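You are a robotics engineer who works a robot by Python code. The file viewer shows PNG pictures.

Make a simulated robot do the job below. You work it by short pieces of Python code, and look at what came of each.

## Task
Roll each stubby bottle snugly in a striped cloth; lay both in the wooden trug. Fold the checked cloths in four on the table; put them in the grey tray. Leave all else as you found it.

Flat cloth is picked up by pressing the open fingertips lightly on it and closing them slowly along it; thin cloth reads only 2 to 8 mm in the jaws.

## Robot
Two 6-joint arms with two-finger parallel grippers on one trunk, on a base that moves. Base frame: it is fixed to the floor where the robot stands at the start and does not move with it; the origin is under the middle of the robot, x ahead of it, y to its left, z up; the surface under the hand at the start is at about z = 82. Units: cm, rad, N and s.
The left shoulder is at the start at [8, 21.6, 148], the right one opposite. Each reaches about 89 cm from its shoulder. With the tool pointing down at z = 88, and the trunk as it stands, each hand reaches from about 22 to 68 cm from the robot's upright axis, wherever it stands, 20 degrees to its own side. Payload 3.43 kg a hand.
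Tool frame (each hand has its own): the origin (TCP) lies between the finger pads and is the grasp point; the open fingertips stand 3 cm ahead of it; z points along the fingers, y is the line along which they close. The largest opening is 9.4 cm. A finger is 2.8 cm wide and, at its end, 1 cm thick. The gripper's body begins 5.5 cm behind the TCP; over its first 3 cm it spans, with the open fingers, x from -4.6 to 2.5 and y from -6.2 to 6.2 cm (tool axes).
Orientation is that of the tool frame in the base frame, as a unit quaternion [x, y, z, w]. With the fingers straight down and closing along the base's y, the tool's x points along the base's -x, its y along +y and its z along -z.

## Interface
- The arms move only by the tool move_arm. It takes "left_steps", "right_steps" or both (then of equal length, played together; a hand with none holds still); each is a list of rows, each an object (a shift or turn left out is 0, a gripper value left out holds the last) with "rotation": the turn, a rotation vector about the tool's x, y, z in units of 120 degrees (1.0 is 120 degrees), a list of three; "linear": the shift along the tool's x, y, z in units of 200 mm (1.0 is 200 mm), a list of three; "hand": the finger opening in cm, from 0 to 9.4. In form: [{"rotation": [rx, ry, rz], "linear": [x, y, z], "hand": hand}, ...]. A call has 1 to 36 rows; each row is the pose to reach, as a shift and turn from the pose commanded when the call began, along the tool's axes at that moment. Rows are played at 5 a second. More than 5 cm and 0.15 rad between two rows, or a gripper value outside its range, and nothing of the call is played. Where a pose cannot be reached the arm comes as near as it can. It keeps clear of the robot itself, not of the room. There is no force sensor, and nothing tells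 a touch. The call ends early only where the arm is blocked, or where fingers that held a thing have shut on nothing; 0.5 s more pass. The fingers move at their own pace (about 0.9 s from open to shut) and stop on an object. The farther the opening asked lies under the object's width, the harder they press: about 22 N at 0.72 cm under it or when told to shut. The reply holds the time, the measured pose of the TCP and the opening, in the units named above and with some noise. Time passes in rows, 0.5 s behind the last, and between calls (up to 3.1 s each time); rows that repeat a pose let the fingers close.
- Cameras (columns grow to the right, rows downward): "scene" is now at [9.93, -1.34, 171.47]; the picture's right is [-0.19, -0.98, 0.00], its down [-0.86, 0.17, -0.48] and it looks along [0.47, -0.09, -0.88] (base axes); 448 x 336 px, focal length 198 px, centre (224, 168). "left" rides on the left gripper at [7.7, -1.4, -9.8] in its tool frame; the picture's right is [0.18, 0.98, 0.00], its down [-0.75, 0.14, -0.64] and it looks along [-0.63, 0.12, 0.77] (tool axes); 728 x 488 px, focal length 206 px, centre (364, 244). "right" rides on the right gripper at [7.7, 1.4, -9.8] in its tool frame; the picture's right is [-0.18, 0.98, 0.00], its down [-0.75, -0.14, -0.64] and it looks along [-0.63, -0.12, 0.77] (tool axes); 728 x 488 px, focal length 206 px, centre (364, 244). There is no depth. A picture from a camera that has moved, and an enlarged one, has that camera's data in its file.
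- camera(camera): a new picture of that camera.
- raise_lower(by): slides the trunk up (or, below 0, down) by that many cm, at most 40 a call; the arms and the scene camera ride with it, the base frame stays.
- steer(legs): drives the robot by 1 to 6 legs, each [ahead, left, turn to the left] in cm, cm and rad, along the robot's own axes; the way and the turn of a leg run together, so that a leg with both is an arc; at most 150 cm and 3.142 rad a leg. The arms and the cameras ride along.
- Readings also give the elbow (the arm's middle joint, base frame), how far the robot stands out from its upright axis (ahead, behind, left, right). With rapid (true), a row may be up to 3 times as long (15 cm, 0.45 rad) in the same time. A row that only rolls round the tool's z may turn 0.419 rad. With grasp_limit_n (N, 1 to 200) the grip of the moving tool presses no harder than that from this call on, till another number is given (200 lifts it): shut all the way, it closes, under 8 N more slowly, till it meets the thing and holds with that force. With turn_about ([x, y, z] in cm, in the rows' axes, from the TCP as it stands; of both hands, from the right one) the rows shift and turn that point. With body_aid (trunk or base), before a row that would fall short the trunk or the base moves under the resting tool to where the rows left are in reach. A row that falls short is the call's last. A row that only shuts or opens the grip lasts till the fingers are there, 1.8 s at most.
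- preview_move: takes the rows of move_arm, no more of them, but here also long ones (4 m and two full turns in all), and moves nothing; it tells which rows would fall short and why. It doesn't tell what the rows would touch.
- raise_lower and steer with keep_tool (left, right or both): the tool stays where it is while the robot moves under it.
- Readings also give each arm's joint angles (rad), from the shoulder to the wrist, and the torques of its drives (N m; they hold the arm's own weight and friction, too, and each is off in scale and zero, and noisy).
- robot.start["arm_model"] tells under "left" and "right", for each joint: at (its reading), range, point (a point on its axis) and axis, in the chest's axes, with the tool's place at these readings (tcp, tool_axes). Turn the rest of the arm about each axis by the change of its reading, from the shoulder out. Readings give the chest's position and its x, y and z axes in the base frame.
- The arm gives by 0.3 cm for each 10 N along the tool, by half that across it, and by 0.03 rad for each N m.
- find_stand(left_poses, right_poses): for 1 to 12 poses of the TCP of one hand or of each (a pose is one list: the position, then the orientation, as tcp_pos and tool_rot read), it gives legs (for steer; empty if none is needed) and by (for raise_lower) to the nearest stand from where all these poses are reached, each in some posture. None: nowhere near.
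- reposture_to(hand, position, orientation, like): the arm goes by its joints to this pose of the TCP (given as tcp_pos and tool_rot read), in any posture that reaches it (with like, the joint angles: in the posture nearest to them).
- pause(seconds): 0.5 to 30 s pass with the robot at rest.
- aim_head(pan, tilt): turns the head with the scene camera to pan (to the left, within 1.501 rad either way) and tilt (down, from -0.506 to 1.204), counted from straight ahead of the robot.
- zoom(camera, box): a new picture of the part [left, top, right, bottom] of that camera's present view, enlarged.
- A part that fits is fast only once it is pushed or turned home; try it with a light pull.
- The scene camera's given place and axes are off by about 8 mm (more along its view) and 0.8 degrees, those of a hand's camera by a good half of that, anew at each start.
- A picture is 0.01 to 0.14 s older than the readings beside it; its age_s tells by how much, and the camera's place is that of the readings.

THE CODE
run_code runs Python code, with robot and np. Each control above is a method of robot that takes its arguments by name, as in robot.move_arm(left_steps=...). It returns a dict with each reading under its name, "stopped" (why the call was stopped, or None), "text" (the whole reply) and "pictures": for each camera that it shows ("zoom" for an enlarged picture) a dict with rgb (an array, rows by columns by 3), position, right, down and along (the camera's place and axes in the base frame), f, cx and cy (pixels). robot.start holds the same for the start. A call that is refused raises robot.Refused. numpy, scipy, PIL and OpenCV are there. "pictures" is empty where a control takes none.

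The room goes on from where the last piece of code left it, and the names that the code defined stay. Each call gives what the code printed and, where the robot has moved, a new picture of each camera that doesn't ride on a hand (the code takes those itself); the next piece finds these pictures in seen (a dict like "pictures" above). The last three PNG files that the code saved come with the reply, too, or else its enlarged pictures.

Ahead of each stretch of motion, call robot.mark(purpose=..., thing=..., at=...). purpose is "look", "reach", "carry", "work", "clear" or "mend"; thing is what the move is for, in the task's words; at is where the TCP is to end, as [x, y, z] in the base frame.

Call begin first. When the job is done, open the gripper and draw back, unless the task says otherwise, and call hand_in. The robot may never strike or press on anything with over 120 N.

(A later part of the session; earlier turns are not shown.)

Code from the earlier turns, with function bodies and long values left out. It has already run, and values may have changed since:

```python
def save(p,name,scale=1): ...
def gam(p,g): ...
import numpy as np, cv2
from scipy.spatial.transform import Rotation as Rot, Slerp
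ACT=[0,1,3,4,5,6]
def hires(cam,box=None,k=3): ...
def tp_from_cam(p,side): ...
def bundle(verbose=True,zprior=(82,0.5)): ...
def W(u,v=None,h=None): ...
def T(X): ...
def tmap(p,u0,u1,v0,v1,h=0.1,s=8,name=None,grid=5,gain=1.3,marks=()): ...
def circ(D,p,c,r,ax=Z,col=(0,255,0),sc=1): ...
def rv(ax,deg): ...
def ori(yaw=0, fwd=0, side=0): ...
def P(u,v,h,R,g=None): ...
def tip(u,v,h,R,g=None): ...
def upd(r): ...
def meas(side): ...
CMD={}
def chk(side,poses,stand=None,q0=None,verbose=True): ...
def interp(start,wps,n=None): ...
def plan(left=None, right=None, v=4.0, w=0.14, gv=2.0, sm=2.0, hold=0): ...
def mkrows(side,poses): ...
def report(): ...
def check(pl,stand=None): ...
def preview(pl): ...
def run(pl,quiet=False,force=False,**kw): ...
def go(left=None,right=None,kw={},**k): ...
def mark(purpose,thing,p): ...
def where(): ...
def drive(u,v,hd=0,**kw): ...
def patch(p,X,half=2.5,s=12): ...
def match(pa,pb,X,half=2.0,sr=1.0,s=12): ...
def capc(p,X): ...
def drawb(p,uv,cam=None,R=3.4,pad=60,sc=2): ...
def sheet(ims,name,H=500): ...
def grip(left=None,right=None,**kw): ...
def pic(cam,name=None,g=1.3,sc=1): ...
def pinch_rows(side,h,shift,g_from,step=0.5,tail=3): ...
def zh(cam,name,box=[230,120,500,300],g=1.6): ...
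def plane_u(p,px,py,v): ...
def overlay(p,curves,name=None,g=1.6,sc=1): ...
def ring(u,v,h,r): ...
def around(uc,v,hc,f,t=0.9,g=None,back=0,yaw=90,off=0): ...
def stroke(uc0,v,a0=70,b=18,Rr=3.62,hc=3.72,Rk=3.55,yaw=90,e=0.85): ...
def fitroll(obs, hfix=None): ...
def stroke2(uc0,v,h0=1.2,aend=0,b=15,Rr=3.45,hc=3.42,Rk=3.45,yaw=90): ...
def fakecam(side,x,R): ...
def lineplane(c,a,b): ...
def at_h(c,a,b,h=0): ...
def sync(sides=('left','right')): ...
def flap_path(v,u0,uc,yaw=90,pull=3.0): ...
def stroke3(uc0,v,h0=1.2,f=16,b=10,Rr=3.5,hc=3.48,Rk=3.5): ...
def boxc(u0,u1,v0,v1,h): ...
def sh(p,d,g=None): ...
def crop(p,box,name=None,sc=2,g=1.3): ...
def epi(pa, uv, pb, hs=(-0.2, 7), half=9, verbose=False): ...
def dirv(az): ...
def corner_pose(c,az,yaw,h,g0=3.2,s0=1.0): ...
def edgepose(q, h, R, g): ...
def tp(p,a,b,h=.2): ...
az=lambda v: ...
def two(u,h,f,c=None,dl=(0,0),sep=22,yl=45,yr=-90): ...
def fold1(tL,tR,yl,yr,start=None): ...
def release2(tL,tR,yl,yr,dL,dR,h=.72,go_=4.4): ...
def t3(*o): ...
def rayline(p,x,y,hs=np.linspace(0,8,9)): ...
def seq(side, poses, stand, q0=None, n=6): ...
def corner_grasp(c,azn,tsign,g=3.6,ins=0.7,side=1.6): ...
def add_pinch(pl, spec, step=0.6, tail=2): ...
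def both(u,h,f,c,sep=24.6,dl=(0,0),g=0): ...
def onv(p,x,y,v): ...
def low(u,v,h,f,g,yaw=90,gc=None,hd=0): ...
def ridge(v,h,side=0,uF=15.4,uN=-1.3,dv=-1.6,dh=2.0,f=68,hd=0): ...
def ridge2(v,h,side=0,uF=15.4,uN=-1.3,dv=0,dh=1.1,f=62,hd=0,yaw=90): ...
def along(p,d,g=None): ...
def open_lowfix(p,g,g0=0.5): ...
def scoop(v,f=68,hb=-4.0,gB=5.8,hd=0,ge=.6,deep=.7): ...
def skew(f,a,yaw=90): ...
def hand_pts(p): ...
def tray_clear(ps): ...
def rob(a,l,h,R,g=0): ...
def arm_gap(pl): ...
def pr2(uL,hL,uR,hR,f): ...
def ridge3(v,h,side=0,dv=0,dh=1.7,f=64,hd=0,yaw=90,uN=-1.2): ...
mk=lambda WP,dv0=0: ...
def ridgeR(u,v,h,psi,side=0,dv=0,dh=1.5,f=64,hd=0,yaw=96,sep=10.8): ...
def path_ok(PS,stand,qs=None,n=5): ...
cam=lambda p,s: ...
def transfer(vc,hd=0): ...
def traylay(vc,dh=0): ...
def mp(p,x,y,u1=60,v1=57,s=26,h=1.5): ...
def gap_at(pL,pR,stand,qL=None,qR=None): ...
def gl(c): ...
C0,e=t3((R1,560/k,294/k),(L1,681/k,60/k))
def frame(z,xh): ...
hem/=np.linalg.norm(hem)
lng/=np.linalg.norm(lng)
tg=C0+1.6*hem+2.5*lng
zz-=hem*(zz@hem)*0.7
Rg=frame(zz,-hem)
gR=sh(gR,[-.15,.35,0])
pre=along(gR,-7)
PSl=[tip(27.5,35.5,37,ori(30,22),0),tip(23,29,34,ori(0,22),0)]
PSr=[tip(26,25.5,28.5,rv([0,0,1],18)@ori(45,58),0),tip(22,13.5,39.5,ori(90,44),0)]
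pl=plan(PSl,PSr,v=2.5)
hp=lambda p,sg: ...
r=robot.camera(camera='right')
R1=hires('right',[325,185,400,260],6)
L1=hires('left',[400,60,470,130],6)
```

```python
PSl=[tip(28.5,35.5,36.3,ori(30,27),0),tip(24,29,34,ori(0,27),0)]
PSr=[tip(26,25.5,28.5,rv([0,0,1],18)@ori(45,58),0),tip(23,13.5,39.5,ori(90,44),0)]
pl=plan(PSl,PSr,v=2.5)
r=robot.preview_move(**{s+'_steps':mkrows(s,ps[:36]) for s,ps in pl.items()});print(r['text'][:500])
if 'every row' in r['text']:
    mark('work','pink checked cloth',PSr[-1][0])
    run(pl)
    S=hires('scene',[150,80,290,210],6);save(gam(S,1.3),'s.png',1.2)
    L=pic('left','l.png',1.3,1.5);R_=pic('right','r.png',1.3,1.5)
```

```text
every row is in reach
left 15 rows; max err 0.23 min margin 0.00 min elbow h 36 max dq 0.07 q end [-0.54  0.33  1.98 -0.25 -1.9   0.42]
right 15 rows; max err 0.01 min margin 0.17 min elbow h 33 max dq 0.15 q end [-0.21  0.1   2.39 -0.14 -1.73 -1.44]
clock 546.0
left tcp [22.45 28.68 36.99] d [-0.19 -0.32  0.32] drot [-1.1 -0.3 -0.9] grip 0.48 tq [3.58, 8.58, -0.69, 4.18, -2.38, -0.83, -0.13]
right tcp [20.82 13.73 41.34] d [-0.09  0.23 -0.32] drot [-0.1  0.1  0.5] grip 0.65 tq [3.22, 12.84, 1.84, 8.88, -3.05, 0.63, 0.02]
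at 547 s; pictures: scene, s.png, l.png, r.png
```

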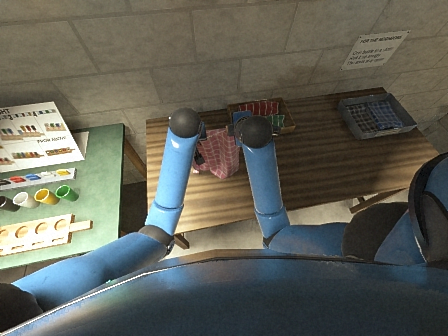

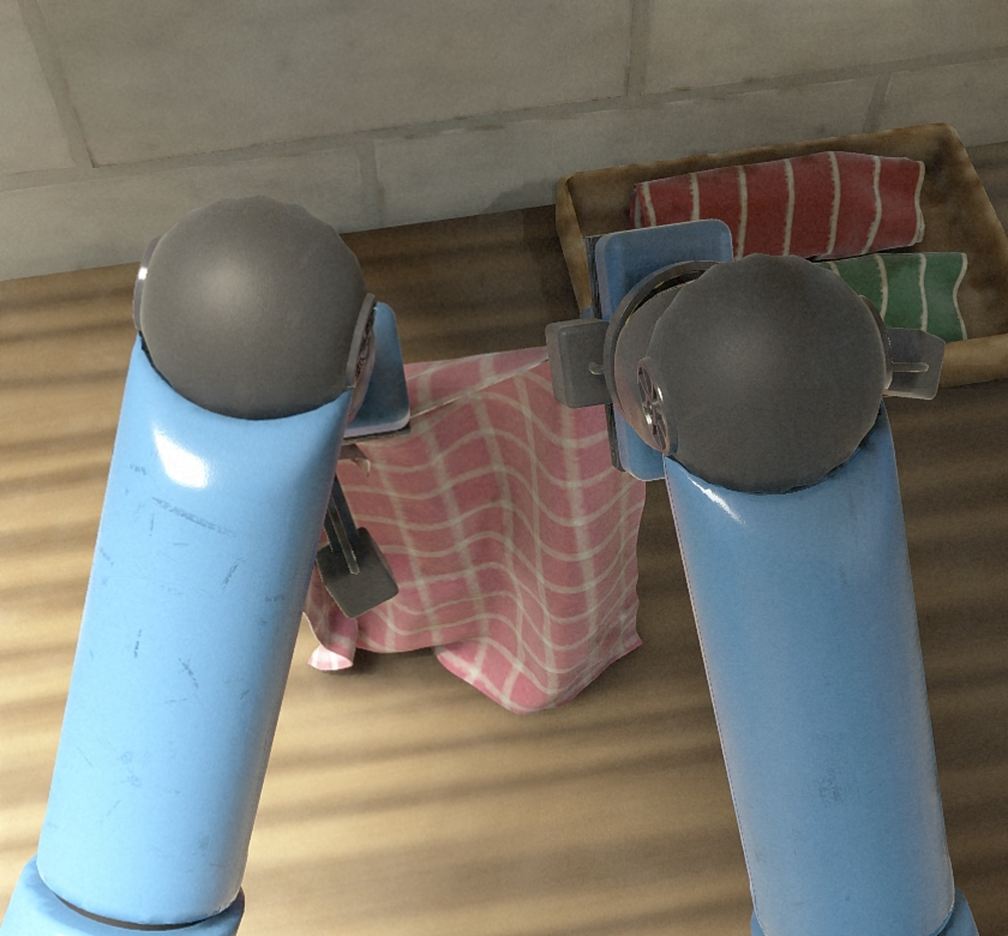

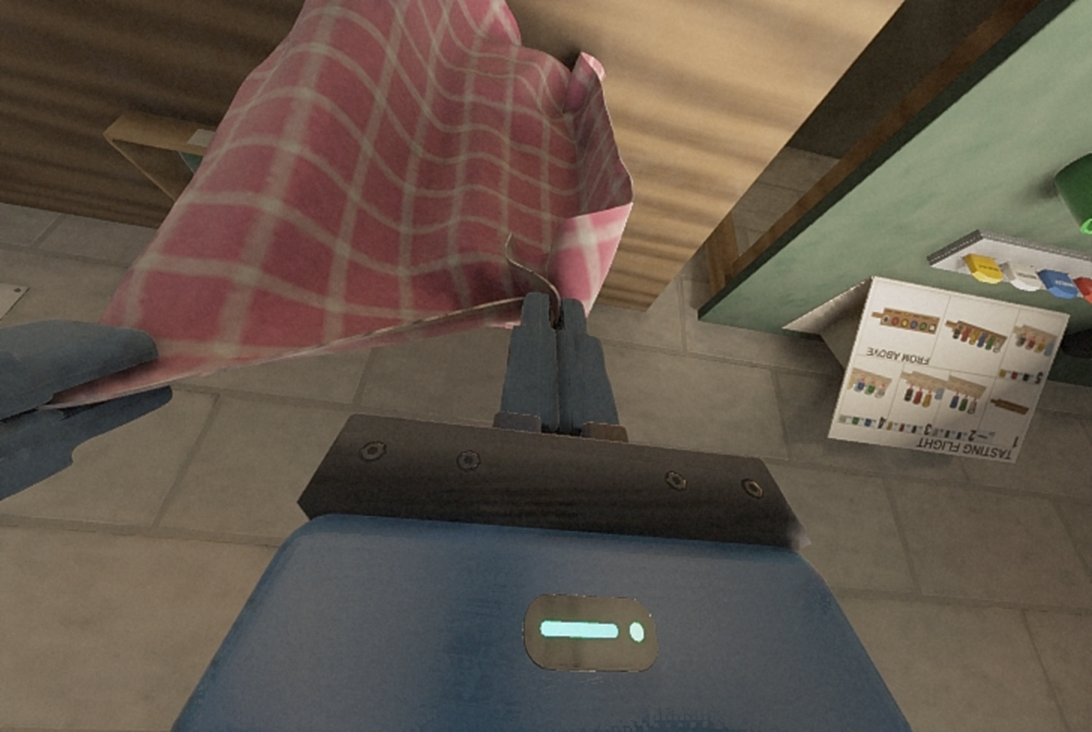

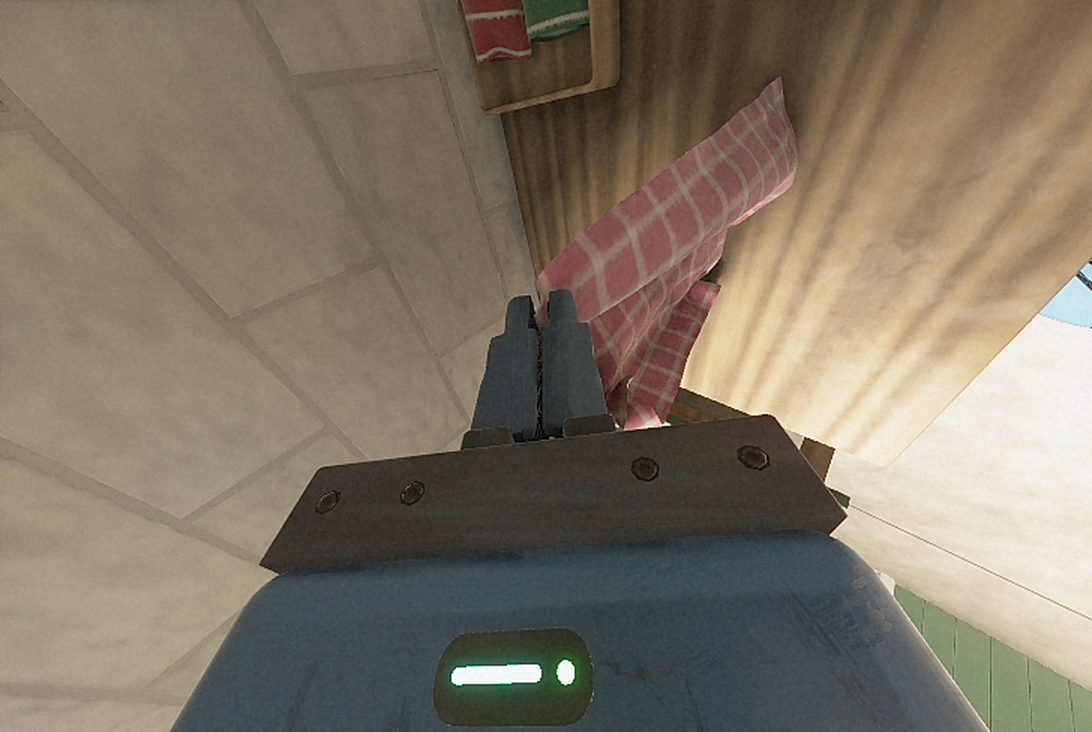

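```python
PSl=[tip(24,26,30,ori(0,24),0),tip(24,25.8,29.7,ori(0,24),3),tip(21,31,31,ori(0,26,-10),4.4),tip(20,35,24,rv([0,0,1],-50)@ori(25,50),4.4),tip(21,33,16,rv([0,0,1],-65)@ori(0,68),4.4)]
pl=plan(PSl,None,v=[2,2,2.6,3,3],gv=1.2,sm=1.5)
check(pl);print(min(arm_gap(pl)))
r=robot.preview_move(**{s+'_steps':mkrows(s,ps[:36]) for s,ps in pl.items()});print(r['text'][:500])
print([ (a[3].round(0)) for a in chk('left',pl['left'],verbose=False)[::4]])
if 'every row' in r['text']:
    mark('reach','pink checked cloth',PSl[-1][0])
    run(pl)
    S=hires('scene',[150,80,290,210],6);save(gam(S,1.3),'s.png',1.2)
    L=pic('left','l.png',1.3,1.5);R_=pic('right','r.png',1.3,1.5)
```

```text
left 19 rows; max err 0.01 min margin 0.12 min elbow h 33 max dq 0.24 q end [ 0.07 -0.03  1.46  1.21 -1.18 -1.56]
12.4
every row is in reach
[array([-9., 42., 36.]), array([-9., 42., 36.]), array([-14.,  47.,  34.]), array([-23.,  51.,  33.]), array([-21.,  51.,  33.])]
left 19 rows; max err 0.01 min margin 0.12 min elbow h 33 max dq 0.24 q end [ 0.07 -0.03  1.46  1.21 -1.18 -1.56]
clock 552.1
left tcp [19.73 35.64 17.06] d [-0.09  0.12 -0.06] drot [-0.5 -0.2 -0.5] grip 4.42 tq [-1.87, 8.21, -0.8, 7.44, 1.19, -0.15, -0.01]
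right tcp [20.83 13.47 41.56] d [-0.09 -0.03 -0.1 ] drot [ 0.1 -0.   0. ] grip 0.65 tq [0.02, 10.27, 2.02, 5.98, -0.18, 0.45, -0.09]
at 553 s; pictures: scene, s.png, l.png, r.png
```

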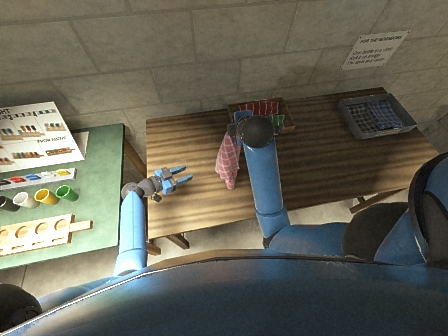

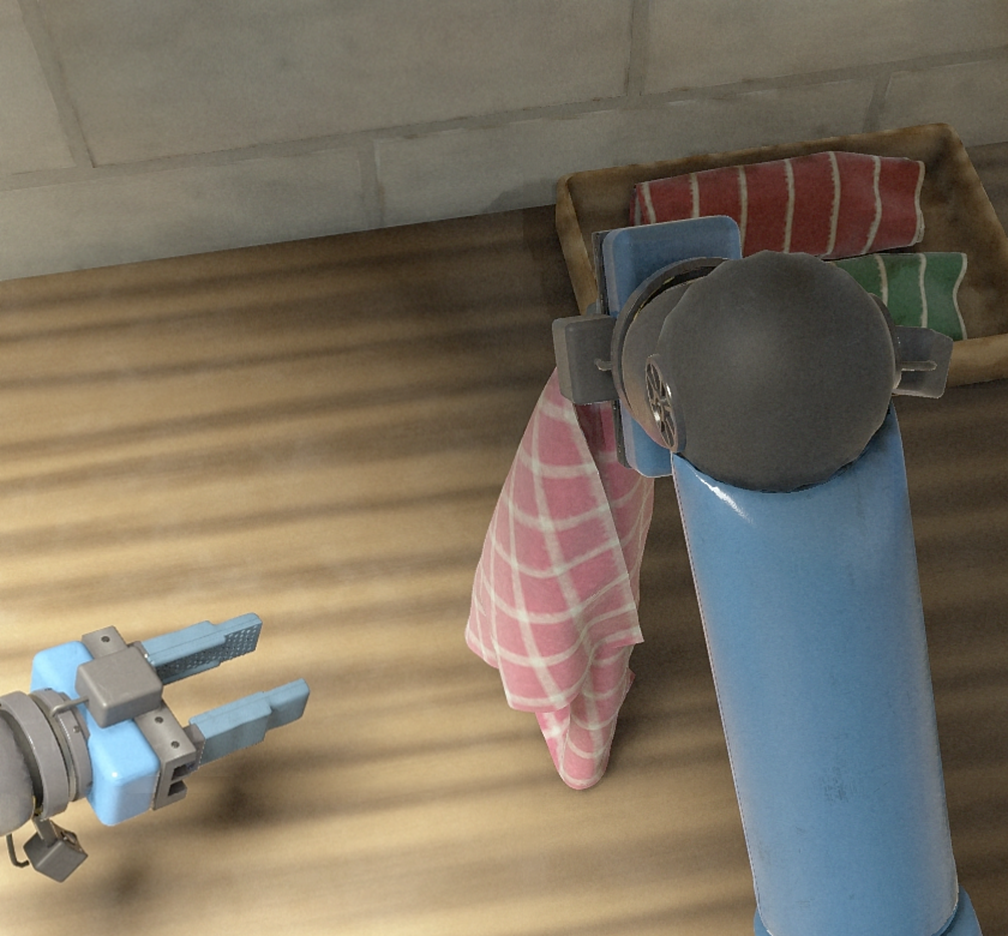

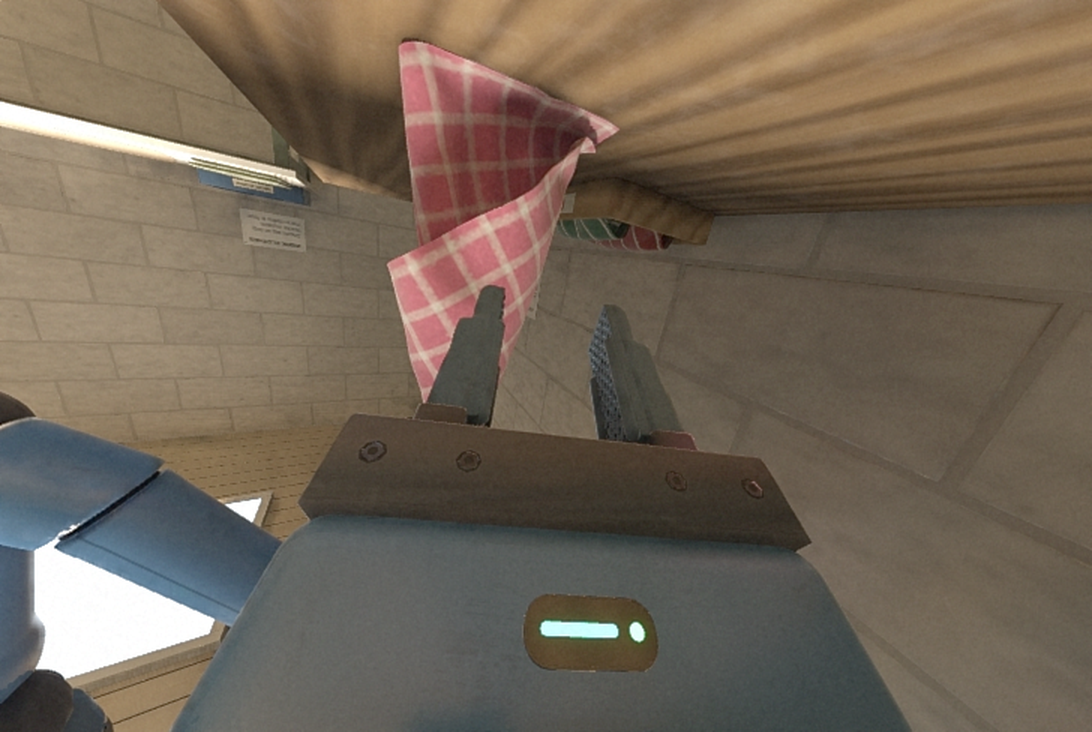

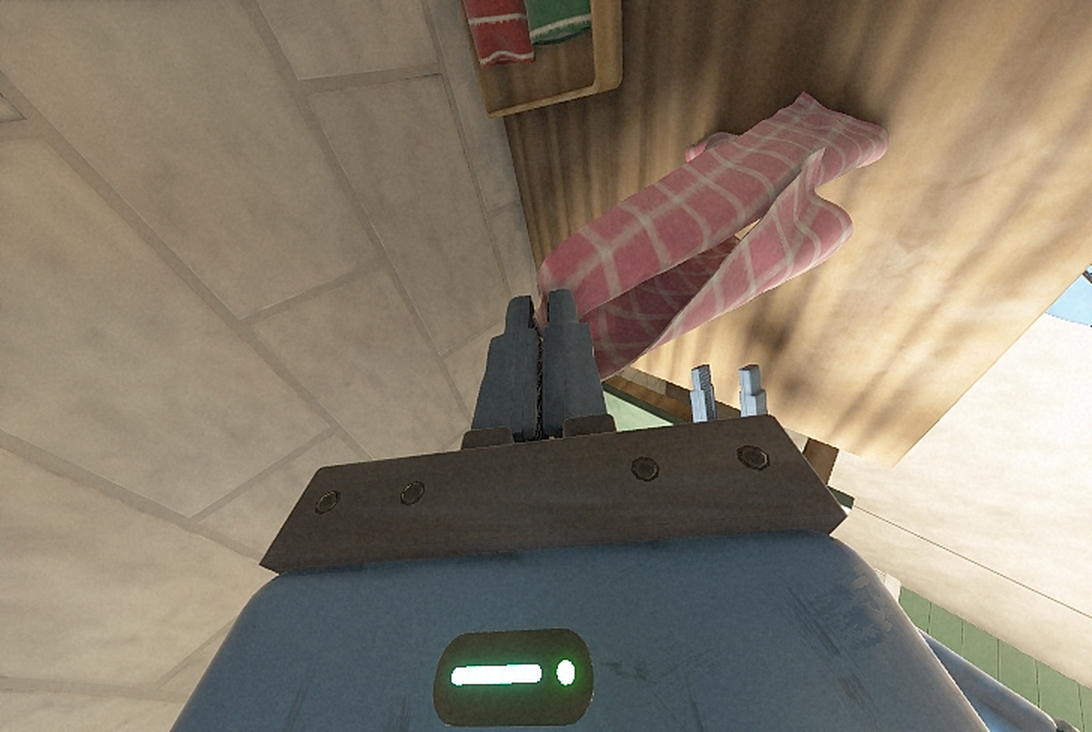

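```python
print('Q',t3((S,643/1.2,641/1.2),(L,388/1.5,264/1.5),(R_,824/1.5,149/1.5)))
R1=hires('right',[420,50,600,240],5);save(gam(R1,1.5),'r.png',1)
L1=hires('left',[250,80,420,280],5);save(gam(L1,1.3),'l.png',1)
S1=hires('scene',[205,130,250,195],6);save(gam(S1,1.3),'s.png',2.5)
```

```text
Q (array([16.9, 11.7, 16.7]), [0.87, 1.97, 1.14])
at 553 s; pictures: r.png, l.png, s.png
```

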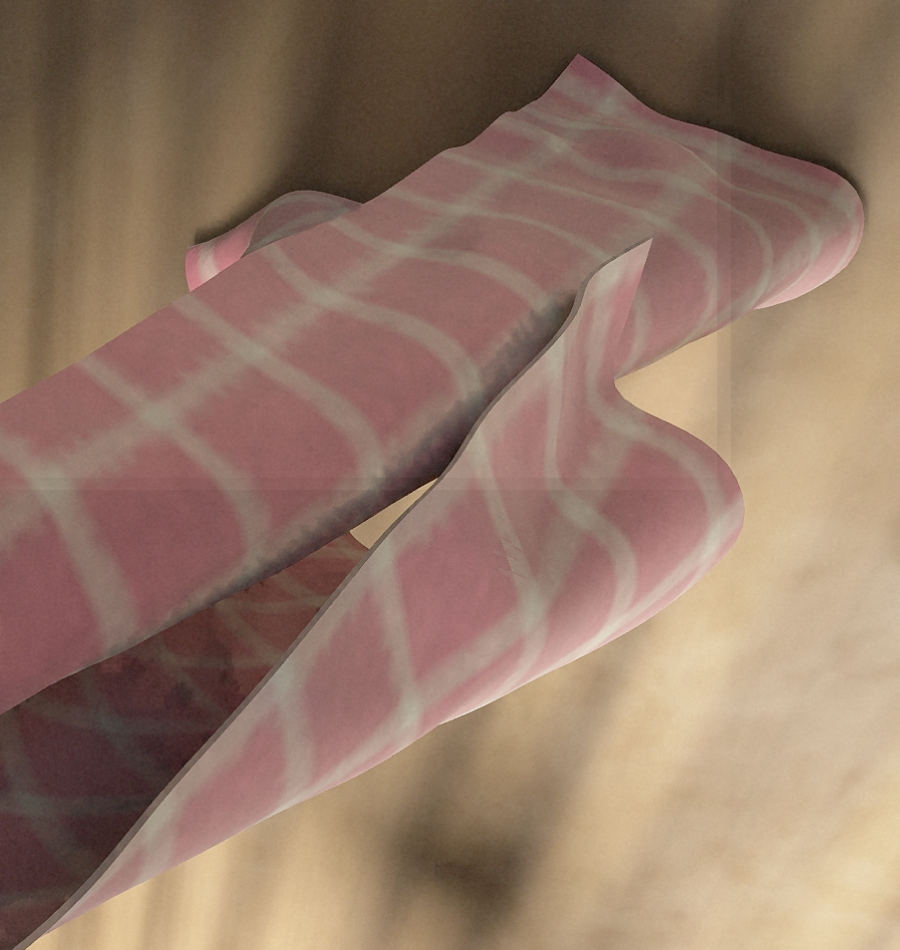

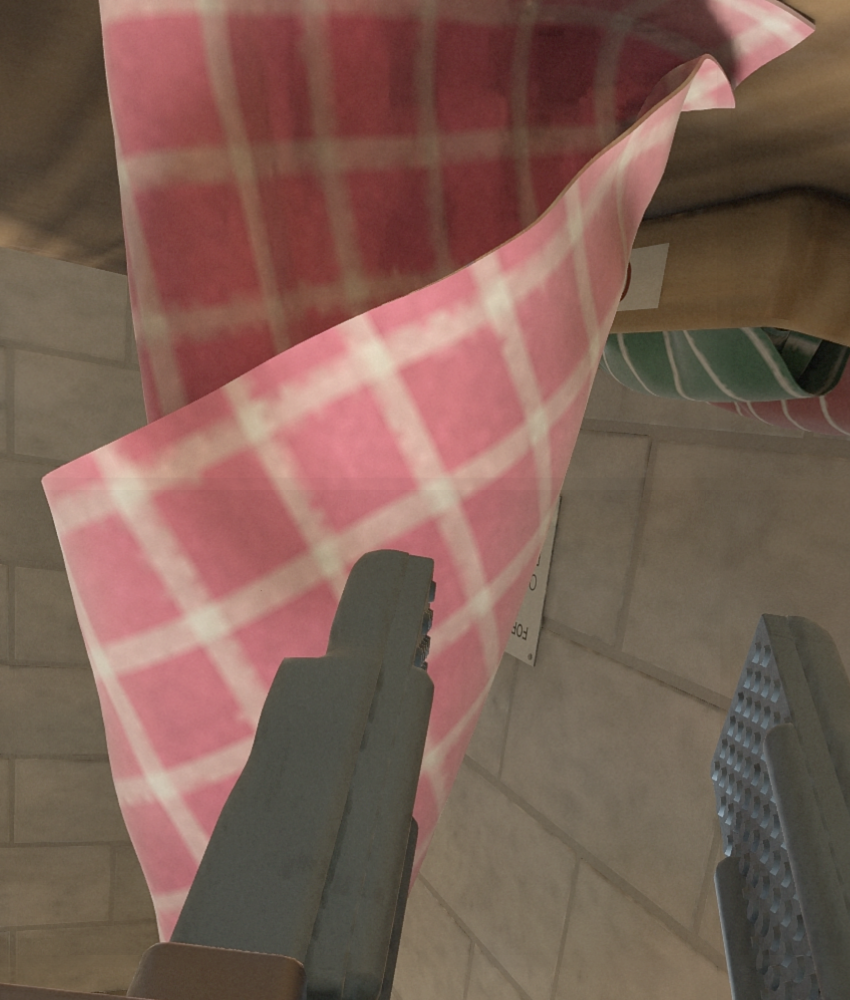

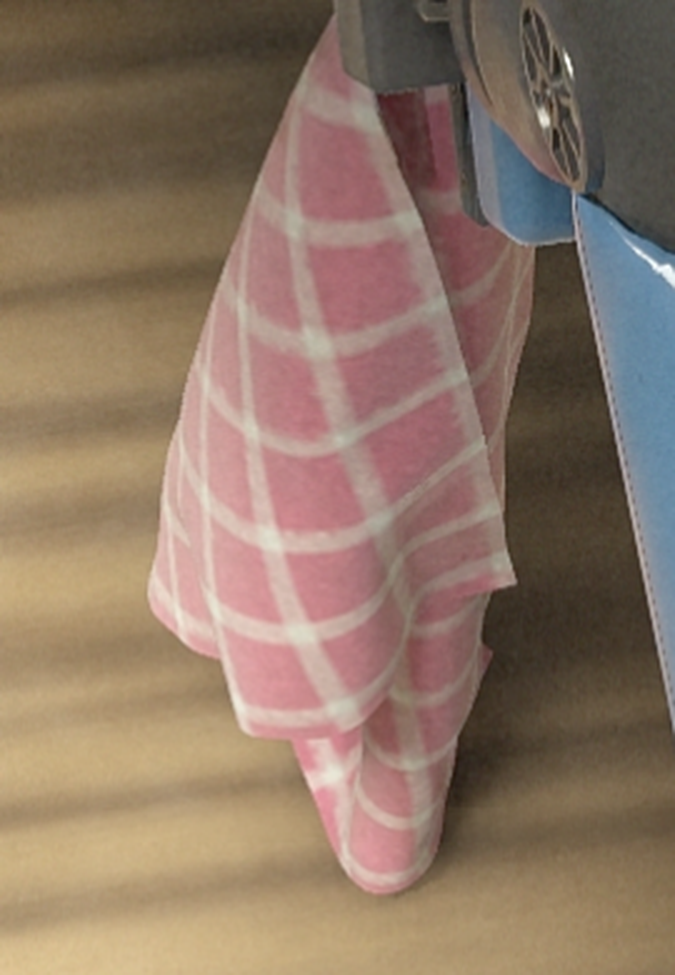

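```python
Qc,e=t3((S1,515/2.5,584/2.5),(R1,652,238));print('Q',Qc,e)
print('X11',t3((S1,408/2.5,612/2.5),(R1,612,418)))
print('X12',t3((S1,343/2.5,712/2.5),(R1,722,520)))
print('hem2',t3((S1,497/2.5,508/2.5),(R1,563,322)))
print('hem3',t3((S1,484/2.5,440/2.5),(R1,478,430)))
print('hem4',t3((S1,467/2.5,378/2.5),(R1,372,548)))
print(CMD['right'][0]+3*CMD['right'][1][:,2])
```

```text
Q [17.8 11.6 17.1] [0.13, 0.13]
X11 (array([17.4, 14.8, 17.2]), [0.14, 0.14])
X12 (array([15.1, 17.1, 16.3]), [0.08, 0.08])
hem2 (array([18.3, 12.3, 20.8]), [0.03, 0.03])
hem3 (array([18.3, 12.9, 24.7]), [0.07, 0.07])
hem4 (array([18.5, 13.7, 28. ]), [0.24, 0.24])
[23.  13.5 39.5]
at 553 s; pictures: none, as the robot has not moved
```

```python
stN=where();res=[]
offQ=np.array([-5.2,-1.9,-22.4])
def follow(s,poses,n=5,q0=None):
    ps=[poses[0]]
    for a,b in zip(poses[:-1],poses[1:]):
        Sl=Slerp([0,1],Rot.from_matrix([a[1],b[1]]));ps+=[(a[0]+(b[0]-a[0])*t,Sl(t).as_matrix(),0) for t in np.linspace(0,1,n+1)[1:]]
    o=chk(s,ps,None,q0,verbose=False);return max(a[1] for a in o),min(a[2] for a in o),o[-1][0]
for ur,vr in((30,10),(36,10),(36,18),(30,20),(38,25)):
  for hh in(39.5,36):
    for phi in(70,90,110):
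      for f in(44,54):
        Rz=rv([0,0,1],-phi);pR=tip(ur,vr,hh,Rz@ori(90,f),0);Qn=np.array([ur,vr,hh])+Rz@offQ
        azL=97-phi-25;pL=tip(*(Qn+2.4*dirv(97-phi)+[0,0,.8]),rv([0,0,1],azL)@ori(0,72),4)
        eR,mR,qR=follow('right',[CMD['right'],pR]);eL,mL,qL=follow('left',[CMD['left'],along(pL,-7),pL])
        if max(eR,eL)<.1:
            g,_=gap_at(pL,pR,stN,qL,qR);res.append((ur,vr,hh,phi,f,round(mR,2),round(mL,2),g,qR[ACT].round(1),qL[ACT].round(1)))
for x in res: print(x)
```

```text
(30, 10, 39.5, 70, 54, np.float64(0.06), np.float64(0.83), 12.7, array([-0.4,  0.5,  1.6, -1. , -1.9, -0.4]), array([-0.9,  0.3,  1. , -1.4, -0.9,  1.6]))
(30, 10, 36, 70, 44, np.float64(0.04), np.float64(0.73), 14.3, array([-0.4,  0.5,  1.6, -0.9, -2. , -0.4]), array([-0.9,  0.4,  0.8, -1.5, -0.9,  1.8]))
(30, 10, 36, 70, 54, np.float64(0.11), np.float64(0.73), 13.4, array([-0.4,  0.5,  1.6, -1. , -1.9, -0.4]), array([-0.9,  0.4,  0.8, -1.5, -0.9,  1.8]))
(36, 10, 39.5, 70, 44, np.float64(0.08), np.float64(0.69), 14.7, array([-0.3,  0.7,  1.4, -0.8, -1.9, -0.4]), array([-0.8,  0.5,  0.7, -1.5, -0.8,  1.7]))
(36, 10, 39.5, 70, 54, np.float64(0.16), np.float64(0.69), 13.6, array([-0.4,  0.7,  1.4, -1. , -1.8, -0.4]), array([-0.8,  0.5,  0.7, -1.5, -0.8,  1.7]))
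(36, 10, 39.5, 90, 54, np.float64(0.0), np.float64(0.83), 22.4, array([-0.4,  0.9,  0.9, -1. , -2. , -0. ]), array([-0.6,  0.4,  0.9, -1.3, -0.3,  1.4]))
(36, 10, 36, 90, 44, np.float64(0.02), np.float64(0.66), 22.9, array([-0.3,  0.8,  1. , -0.8, -2. ,  0. ]), array([-0.6,  0.5,  0.7, -1.8, -0.3,  2. ]))
(36, 10, 36, 90, 54, np.float64(0.06), np.float64(0.66), 22.6, array([-0.4,  0.9,  0.9, -1. , -1.9,  0.1]), array([-0.6,  0.5,  0.7, -1.8, -0.3,  2. ]))
(36, 18, 39.5, 70, 44, np.float64(0.05), np.float64(0.83), 19.8, array([-0.5,  0.8,  1.2, -0.8, -2. , -0.2]), array([-0.7,  0.3,  1.1, -1.3, -0.7,  1.5]))
(36, 18, 39.5, 70, 54, np.float64(0.11), np.float64(0.83), 19.0, array([-0.5,  0.8,  1.2, -1. , -1.9, -0.2]), array([-0.7,  0.3,  1.1, -1.3, -0.7,  1.5]))
(36, 18, 39.5, 90, 54, np.float64(0.01), np.float64(0.83), 25.1, array([-0.5,  1. ,  0.6, -0.9, -2. ,  0.2]), array([-0.5,  0.2,  1.2, -0.9, -0.2,  1. ]))
(36, 18, 36, 70, 44, np.float64(0.11), np.float64(0.83), 20.3, array([-0.5,  0.8,  1.2, -0.8, -1.9, -0.2]), array([-0.7,  0.3,  0.9, -1.5, -0.7,  1.8]))
(36, 18, 36, 70, 54, np.float64(0.16), np.float64(0.83), 19.4, array([-0.5,  0.7,  1.1, -1. , -1.8, -0.1]), array([-0.7,  0.3,  0.9, -1.5, -0.7,  1.8]))
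(36, 18, 36, 90, 44, np.float64(0.03), np.float64(0.83), 26.2, array([-0.4,  1. ,  0.7, -0.8, -2. ,  0.2]), array([-0.5,  0.3,  1. , -1.6, -0.2,  1.6]))
(36, 18, 36, 90, 54, np.float64(0.07), np.float64(0.83), 25.1, array([-0.5,  1.1,  0.4, -0.9, -1.9,  0.3]), array([-0.5,  0.3,  1. , -1.6, -0.2,  1.6]))
(30, 20, 36, 70, 54, np.float64(0.03), np.float64(0.83), 19.0, array([-0.6,  0.6,  1.3, -1. , -2. , -0.2]), array([-0.7,  0.1,  1.2, -1.4, -0.7,  1.6]))
(38, 25, 39.5, 70, 44, np.float64(0.11), np.float64(0.83), 25.8, array([-0.6,  1. ,  0.9, -0.8, -1.9, -0. ]), array([-0.5,  0.2,  1.2, -1.3, -0.6,  1.4]))
(38, 25, 39.5, 70, 54, np.float64(0.16), np.float64(0.83), 25.1, array([-0.6,  1. ,  0.7, -1. , -1.8,  0. ]), array([-0.5,  0.2,  1.2, -1.3, -0.6,  1.4]))
(38, 25, 36, 70, 44, np.float64(0.16), np.float64(0.83), 26.2, array([-0.6,  1. ,  0.8, -0.8, -1.8,  0. ]), array([-0.5,  0.3,  1. , -1.5, -0.5,  1.7]))
(38, 25, 36, 70, 54, np.float64(0.17), np.float64(0.83), 25.1, array([-0.6,  1. ,  0.6, -0.9, -1.8,  0.1]), array([-0.5,  0.3,  1. , -1.5, -0.5,  1.7]))
at 553 s; pictures: none, as the robot has not moved
```

```python
PSr=[tip(31,16,39.8,rv([0,0,1],-35)@ori(90,46),0),tip(36,20,39.5,rv([0,0,1],-78)@ori(90,48),0)]
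PSl=[tip(19,33,18,rv([0,0,1],-45)@ori(0,70),4.4),tip(21,29,19,rv([0,0,1],-18)@ori(0,72),4.4)]
pl=plan(PSl,PSr,v=2.2,w=.12)
check(pl);print(min(arm_gap(pl)))
r=robot.preview_move(**{s+'_steps':mkrows(s,ps[:36]) for s,ps in pl.items()});print(r['text'][:500])
if 'every row' in r['text']:
    mark('reach','pink checked cloth',PSl[-1][0])
    run(pl)
    S=hires('scene',[170,80,290,200],6);save(gam(S,1.3),'s.png',1.4)
    L=pic('left','l.png',1.3,1.5);R_=pic('right','r.png',1.3,1.5)
```

```text
left 14 rows; max err 0.01 min margin 0.81 min elbow h 33 max dq 0.63 q end [-0.59 -0.24  1.72 -0.88 -0.35  0.94]
right 14 rows; max err 0.00 min margin 0.03 min elbow h 33 max dq 0.17 q end [-0.51  0.9   0.97 -0.89 -1.98 -0.04]
26.3
every row is in reach
left 14 rows; max err 0.01 min margin 0.81 min elbow h 33 max dq 0.63 q end [-0.59 -0.24  1.72 -0.88 -0.35  0.94]
right 14 rows; max err 0.00 min margin 0.03 min elbow h 33 max dq 0.17 q end [-0.51  0.9   0.97 -0.89 -1.98 -0.04]
clock 555.9
left tcp [18.25 29.95 19.91] d [-0.03  0.07 -0.02] drot [-0.2  0.2 -0.3] grip 4.42 tq [-2.19, 4.07, -0.89, 8.36, -0.26, 0.49, -0.04]
right tcp [35.46 22.09 41.43] d [-0.08 -0.1  -0.08] drot [-0.1  0.2 -0.1] grip 0.61 tq [0.19, 25.93, 1.9, 6.85, -1.06, -0.08, -0.13]
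at 557 s; pictures: scene, s.png, l.png, r.png
```

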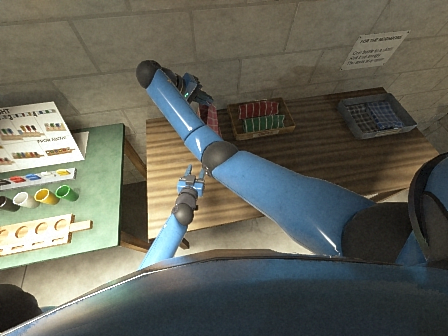

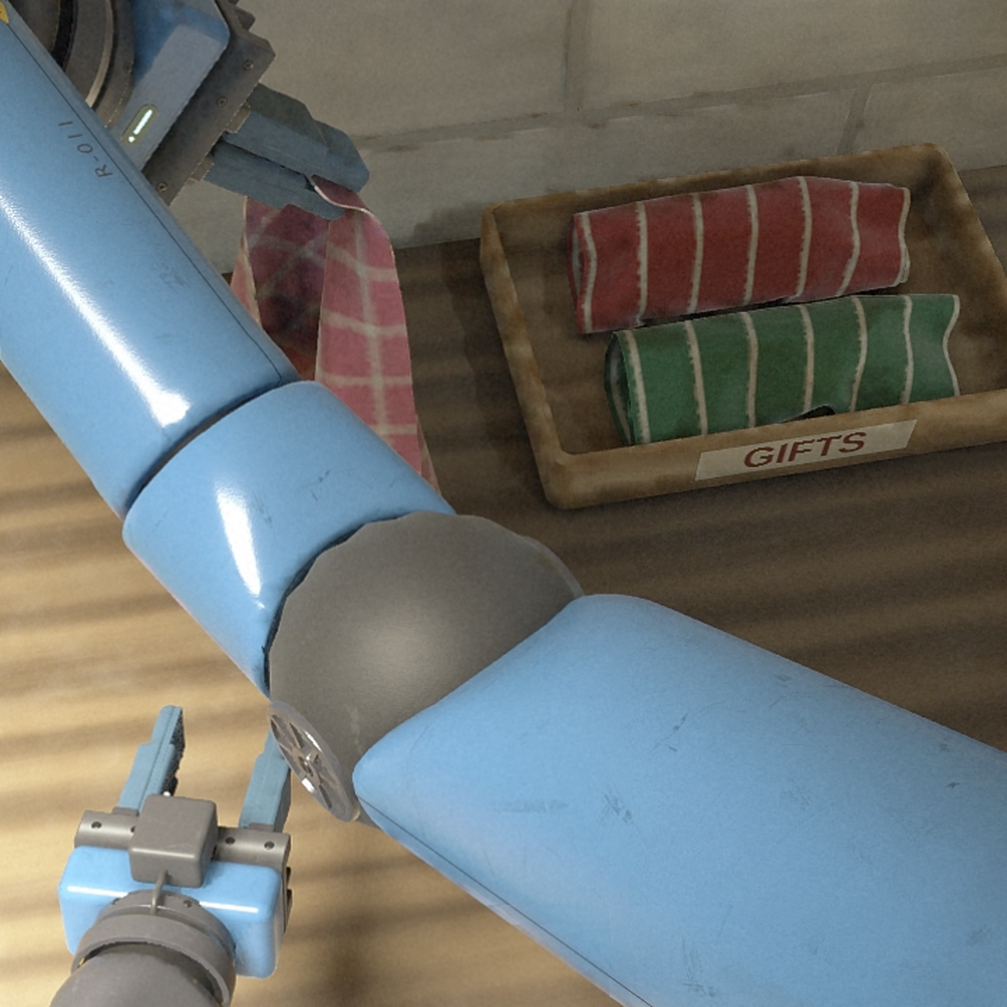

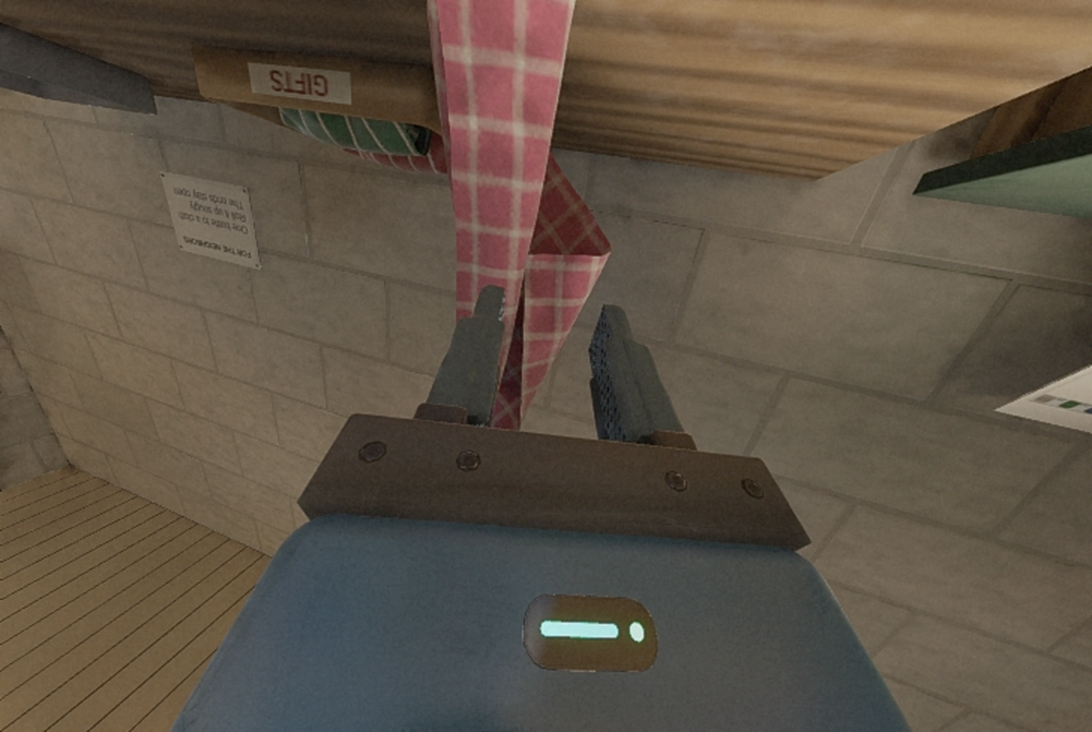

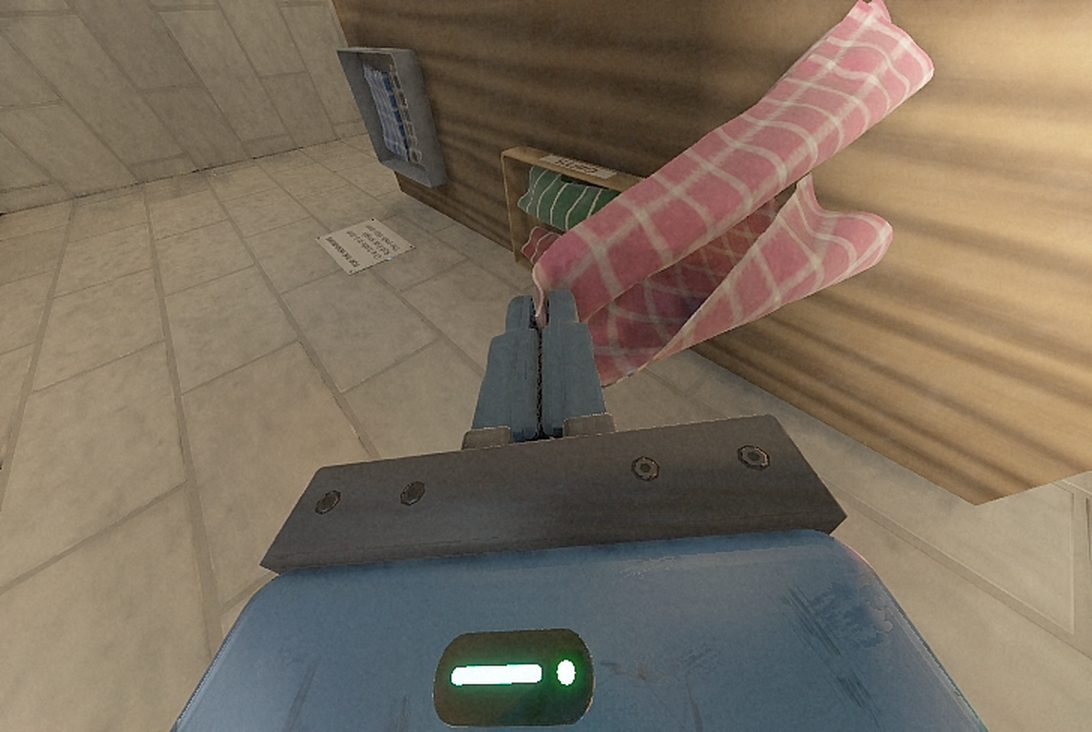

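```python
R1=hires('right',[440,60,620,240],5);save(gam(R1,1.5),'r.png',1)
L1=hires('left',[290,80,430,290],5);save(gam(L1,1.5),'l.png',1)
```

```text
at 558 s; pictures: r.png, l.png
```

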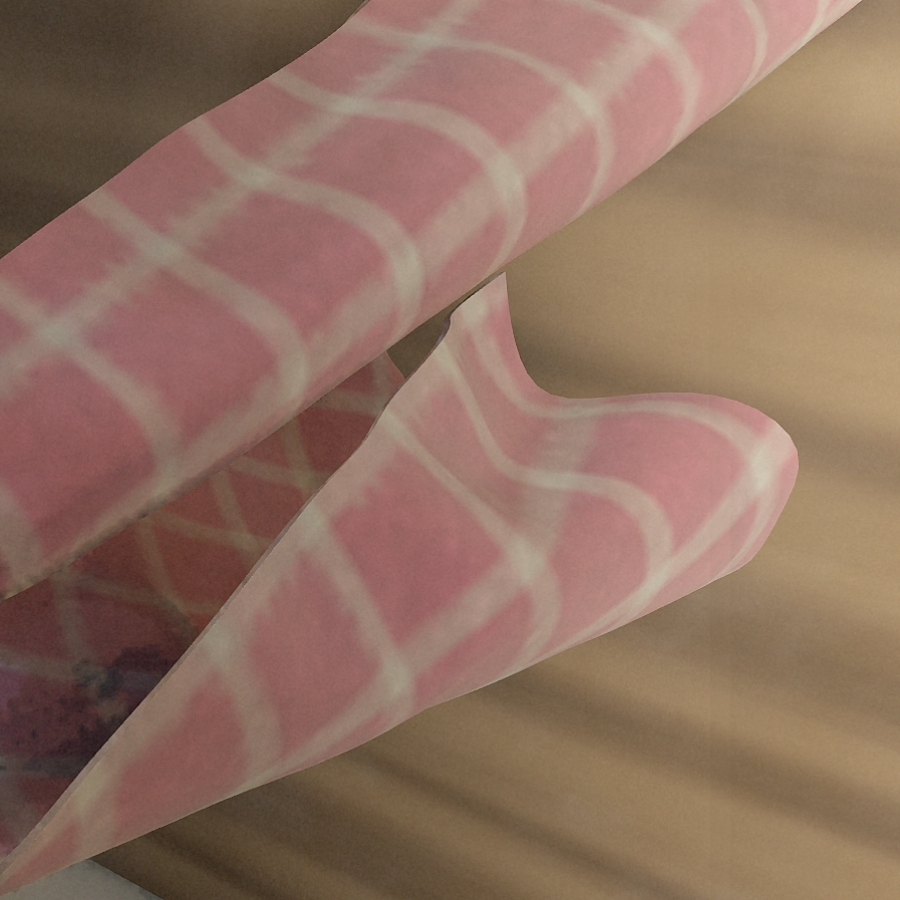

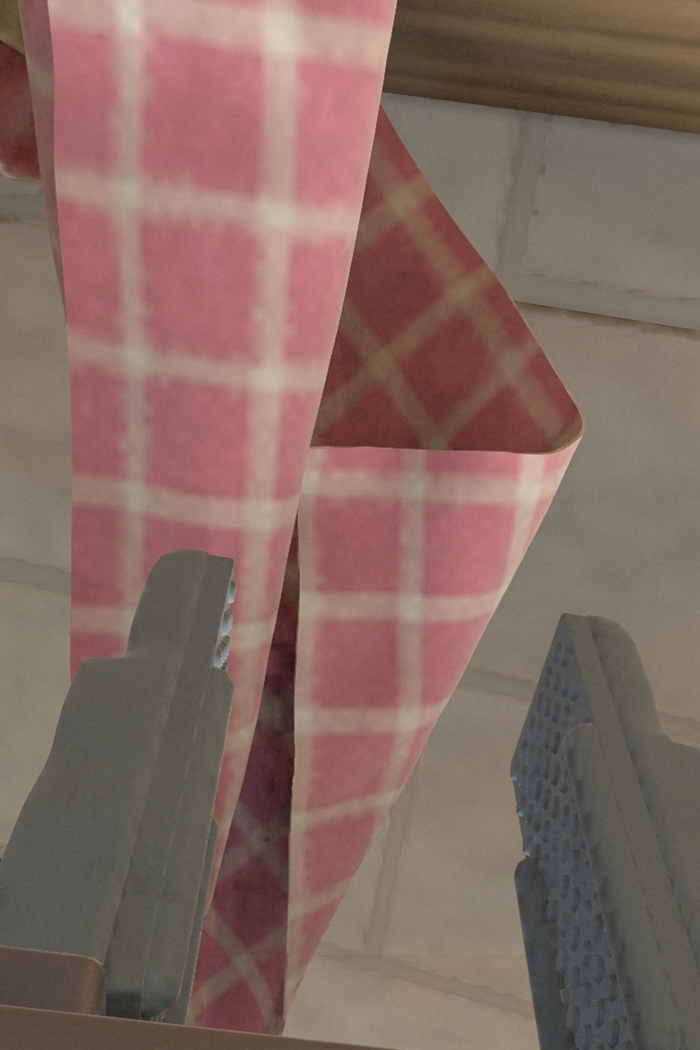

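```python
for nme,a,b in(('Q',(505,272),(298,448)),('X11',(568,410),(413,485)),('X12',(765,455),(527,485)),('X21',(545,482),(408,607)),('X31',(522,555),(408,718)),('h2',(447,348),(303,607)),('h3',(392,418),(298,720))):
    print(nme,t3((R1,*a),(L1,*b)))
for a in((688,75),(595,110),(505,178),(405,258),(290,365),(165,455)):
    print(a,[ (b,)+t3((R1,*a),(L1,*b)) for b in((278,30),(274,215),(265,375),(258,512),(250,632)) if t3((R1,*a),(L1,*b))[1][0]<.35])
```

```text
Q (array([34.7, 22.9, 17. ]), [0.21, 0.21])
X11 (array([36.7, 25.5, 17.5]), [0.01, 0.01])
X12 (array([36.8, 28.7, 16.9]), [0.04, 0.04])
X21 (array([36.7, 26.1, 20.9]), [0.06, 0.06])
X31 (array([36.7, 26.7, 24.1]), [0.03, 0.03])
h2 (array([34.9, 23.5, 21.2]), [0.08, 0.08])
h3 (array([35. , 23.9, 24.5]), [0.1, 0.1])
(688, 75) []
(595, 110) [((278, 30), array([33.6, 21.4,  8.1]), [0.22, 0.22]), ((274, 215), array([32.9, 22.1, 11.9]), [0.19, 0.19]), ((265, 375), array([32.2, 22.6, 15.4]), [0.23, 0.23]), ((258, 512), array([31.7, 23.2, 18.5]), [0.26, 0.26]), ((250, 632), array([31.1, 23.6, 21.3]), [0.31, 0.31])]
(505, 178) [((278, 30), array([35.3, 20.4,  7.6]), [0.04, 0.04]), ((274, 215), array([34.4, 21.2, 11.7]), [0.04, 0.04]), ((265, 375), array([33.6, 21.9, 15.4]), [0.03, 0.03]), ((258, 512), array([32.8, 22.5, 18.6]), [0.08, 0.08]), ((250, 632), array([32.1, 23.1, 21.6]), [0.15, 0.15])]
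(405, 258) [((278, 30), array([37.7, 19.1,  7. ]), [0.34, 0.34]), ((274, 215), array([36.4, 20.2, 11.4]), [0.3, 0.3]), ((265, 375), array([35.3, 21. , 15.4]), [0.2, 0.2]), ((258, 512), array([34.3, 21.8, 18.8]), [0.12, 0.12]), ((250, 632), array([33.5, 22.4, 21.9]), [0.03, 0.03])]
(290, 365) [((258, 512), array([36.6, 20.8, 19.1]), [0.28, 0.28]), ((250, 632), array([35.4, 21.6, 22.4]), [0.16, 0.16])]
(165, 455) []
at 558 s; pictures: none, as the robot has not moved
```

```python
Rq=rv([0,0,1],8)@ori(0,74)
PSl=[tip(28.5,26.6,19.8,Rq,4.4),tip(33.0,26.8,18.6,Rq,4.4),tip(33.4,23.9,18.5,Rq,4.4)]
pl=plan(PSl,None,v=[2.5,1.6,1.0],sm=1.4)
check(pl);print(min(arm_gap(pl)))
r=robot.preview_move(**{s+'_steps':mkrows(s,ps[:36]) for s,ps in pl.items()});print(r['text'][:500])
if 'every row' in r['text']:
    mark('reach','pink checked cloth',PSl[-1][0])
    run(pl)
    R1=hires('right',[440,60,640,260],5);save(gam(R1,1.5),'r.png',1)
    L1=hires('left',[270,100,470,290],5);save(gam(L1,1.5),'l.png',1)
```

```text
left 11 rows; max err 0.01 min margin 0.87 min elbow h 33 max dq 0.19 q end [-0.73  0.3   1.05 -1.39 -0.85  1.62]
21.5
every row is in reach
left 11 rows; max err 0.01 min margin 0.87 min elbow h 33 max dq 0.19 q end [-0.73  0.3   1.05 -1.39 -0.85  1.62]
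clock 560.2
left tcp [30.4  23.54 19.33] d [-0.15  0.04  0.  ] drot [-0.4  0.1 -0.4] grip 4.42 tq [-1.95, 12.3, -0.63, 7.73, -0.83, -0.15, 0.06]
right tcp [35.49 22.14 41.41] d [-0.04 -0.04 -0.1 ] drot [-0.   0.1  0.1] grip 0.61 tq [-0.06, 26.49, 1.96, 6.84, -1.17, -0.13, -0.06]
at 561 s; pictures: scene, r.png, l.png
```

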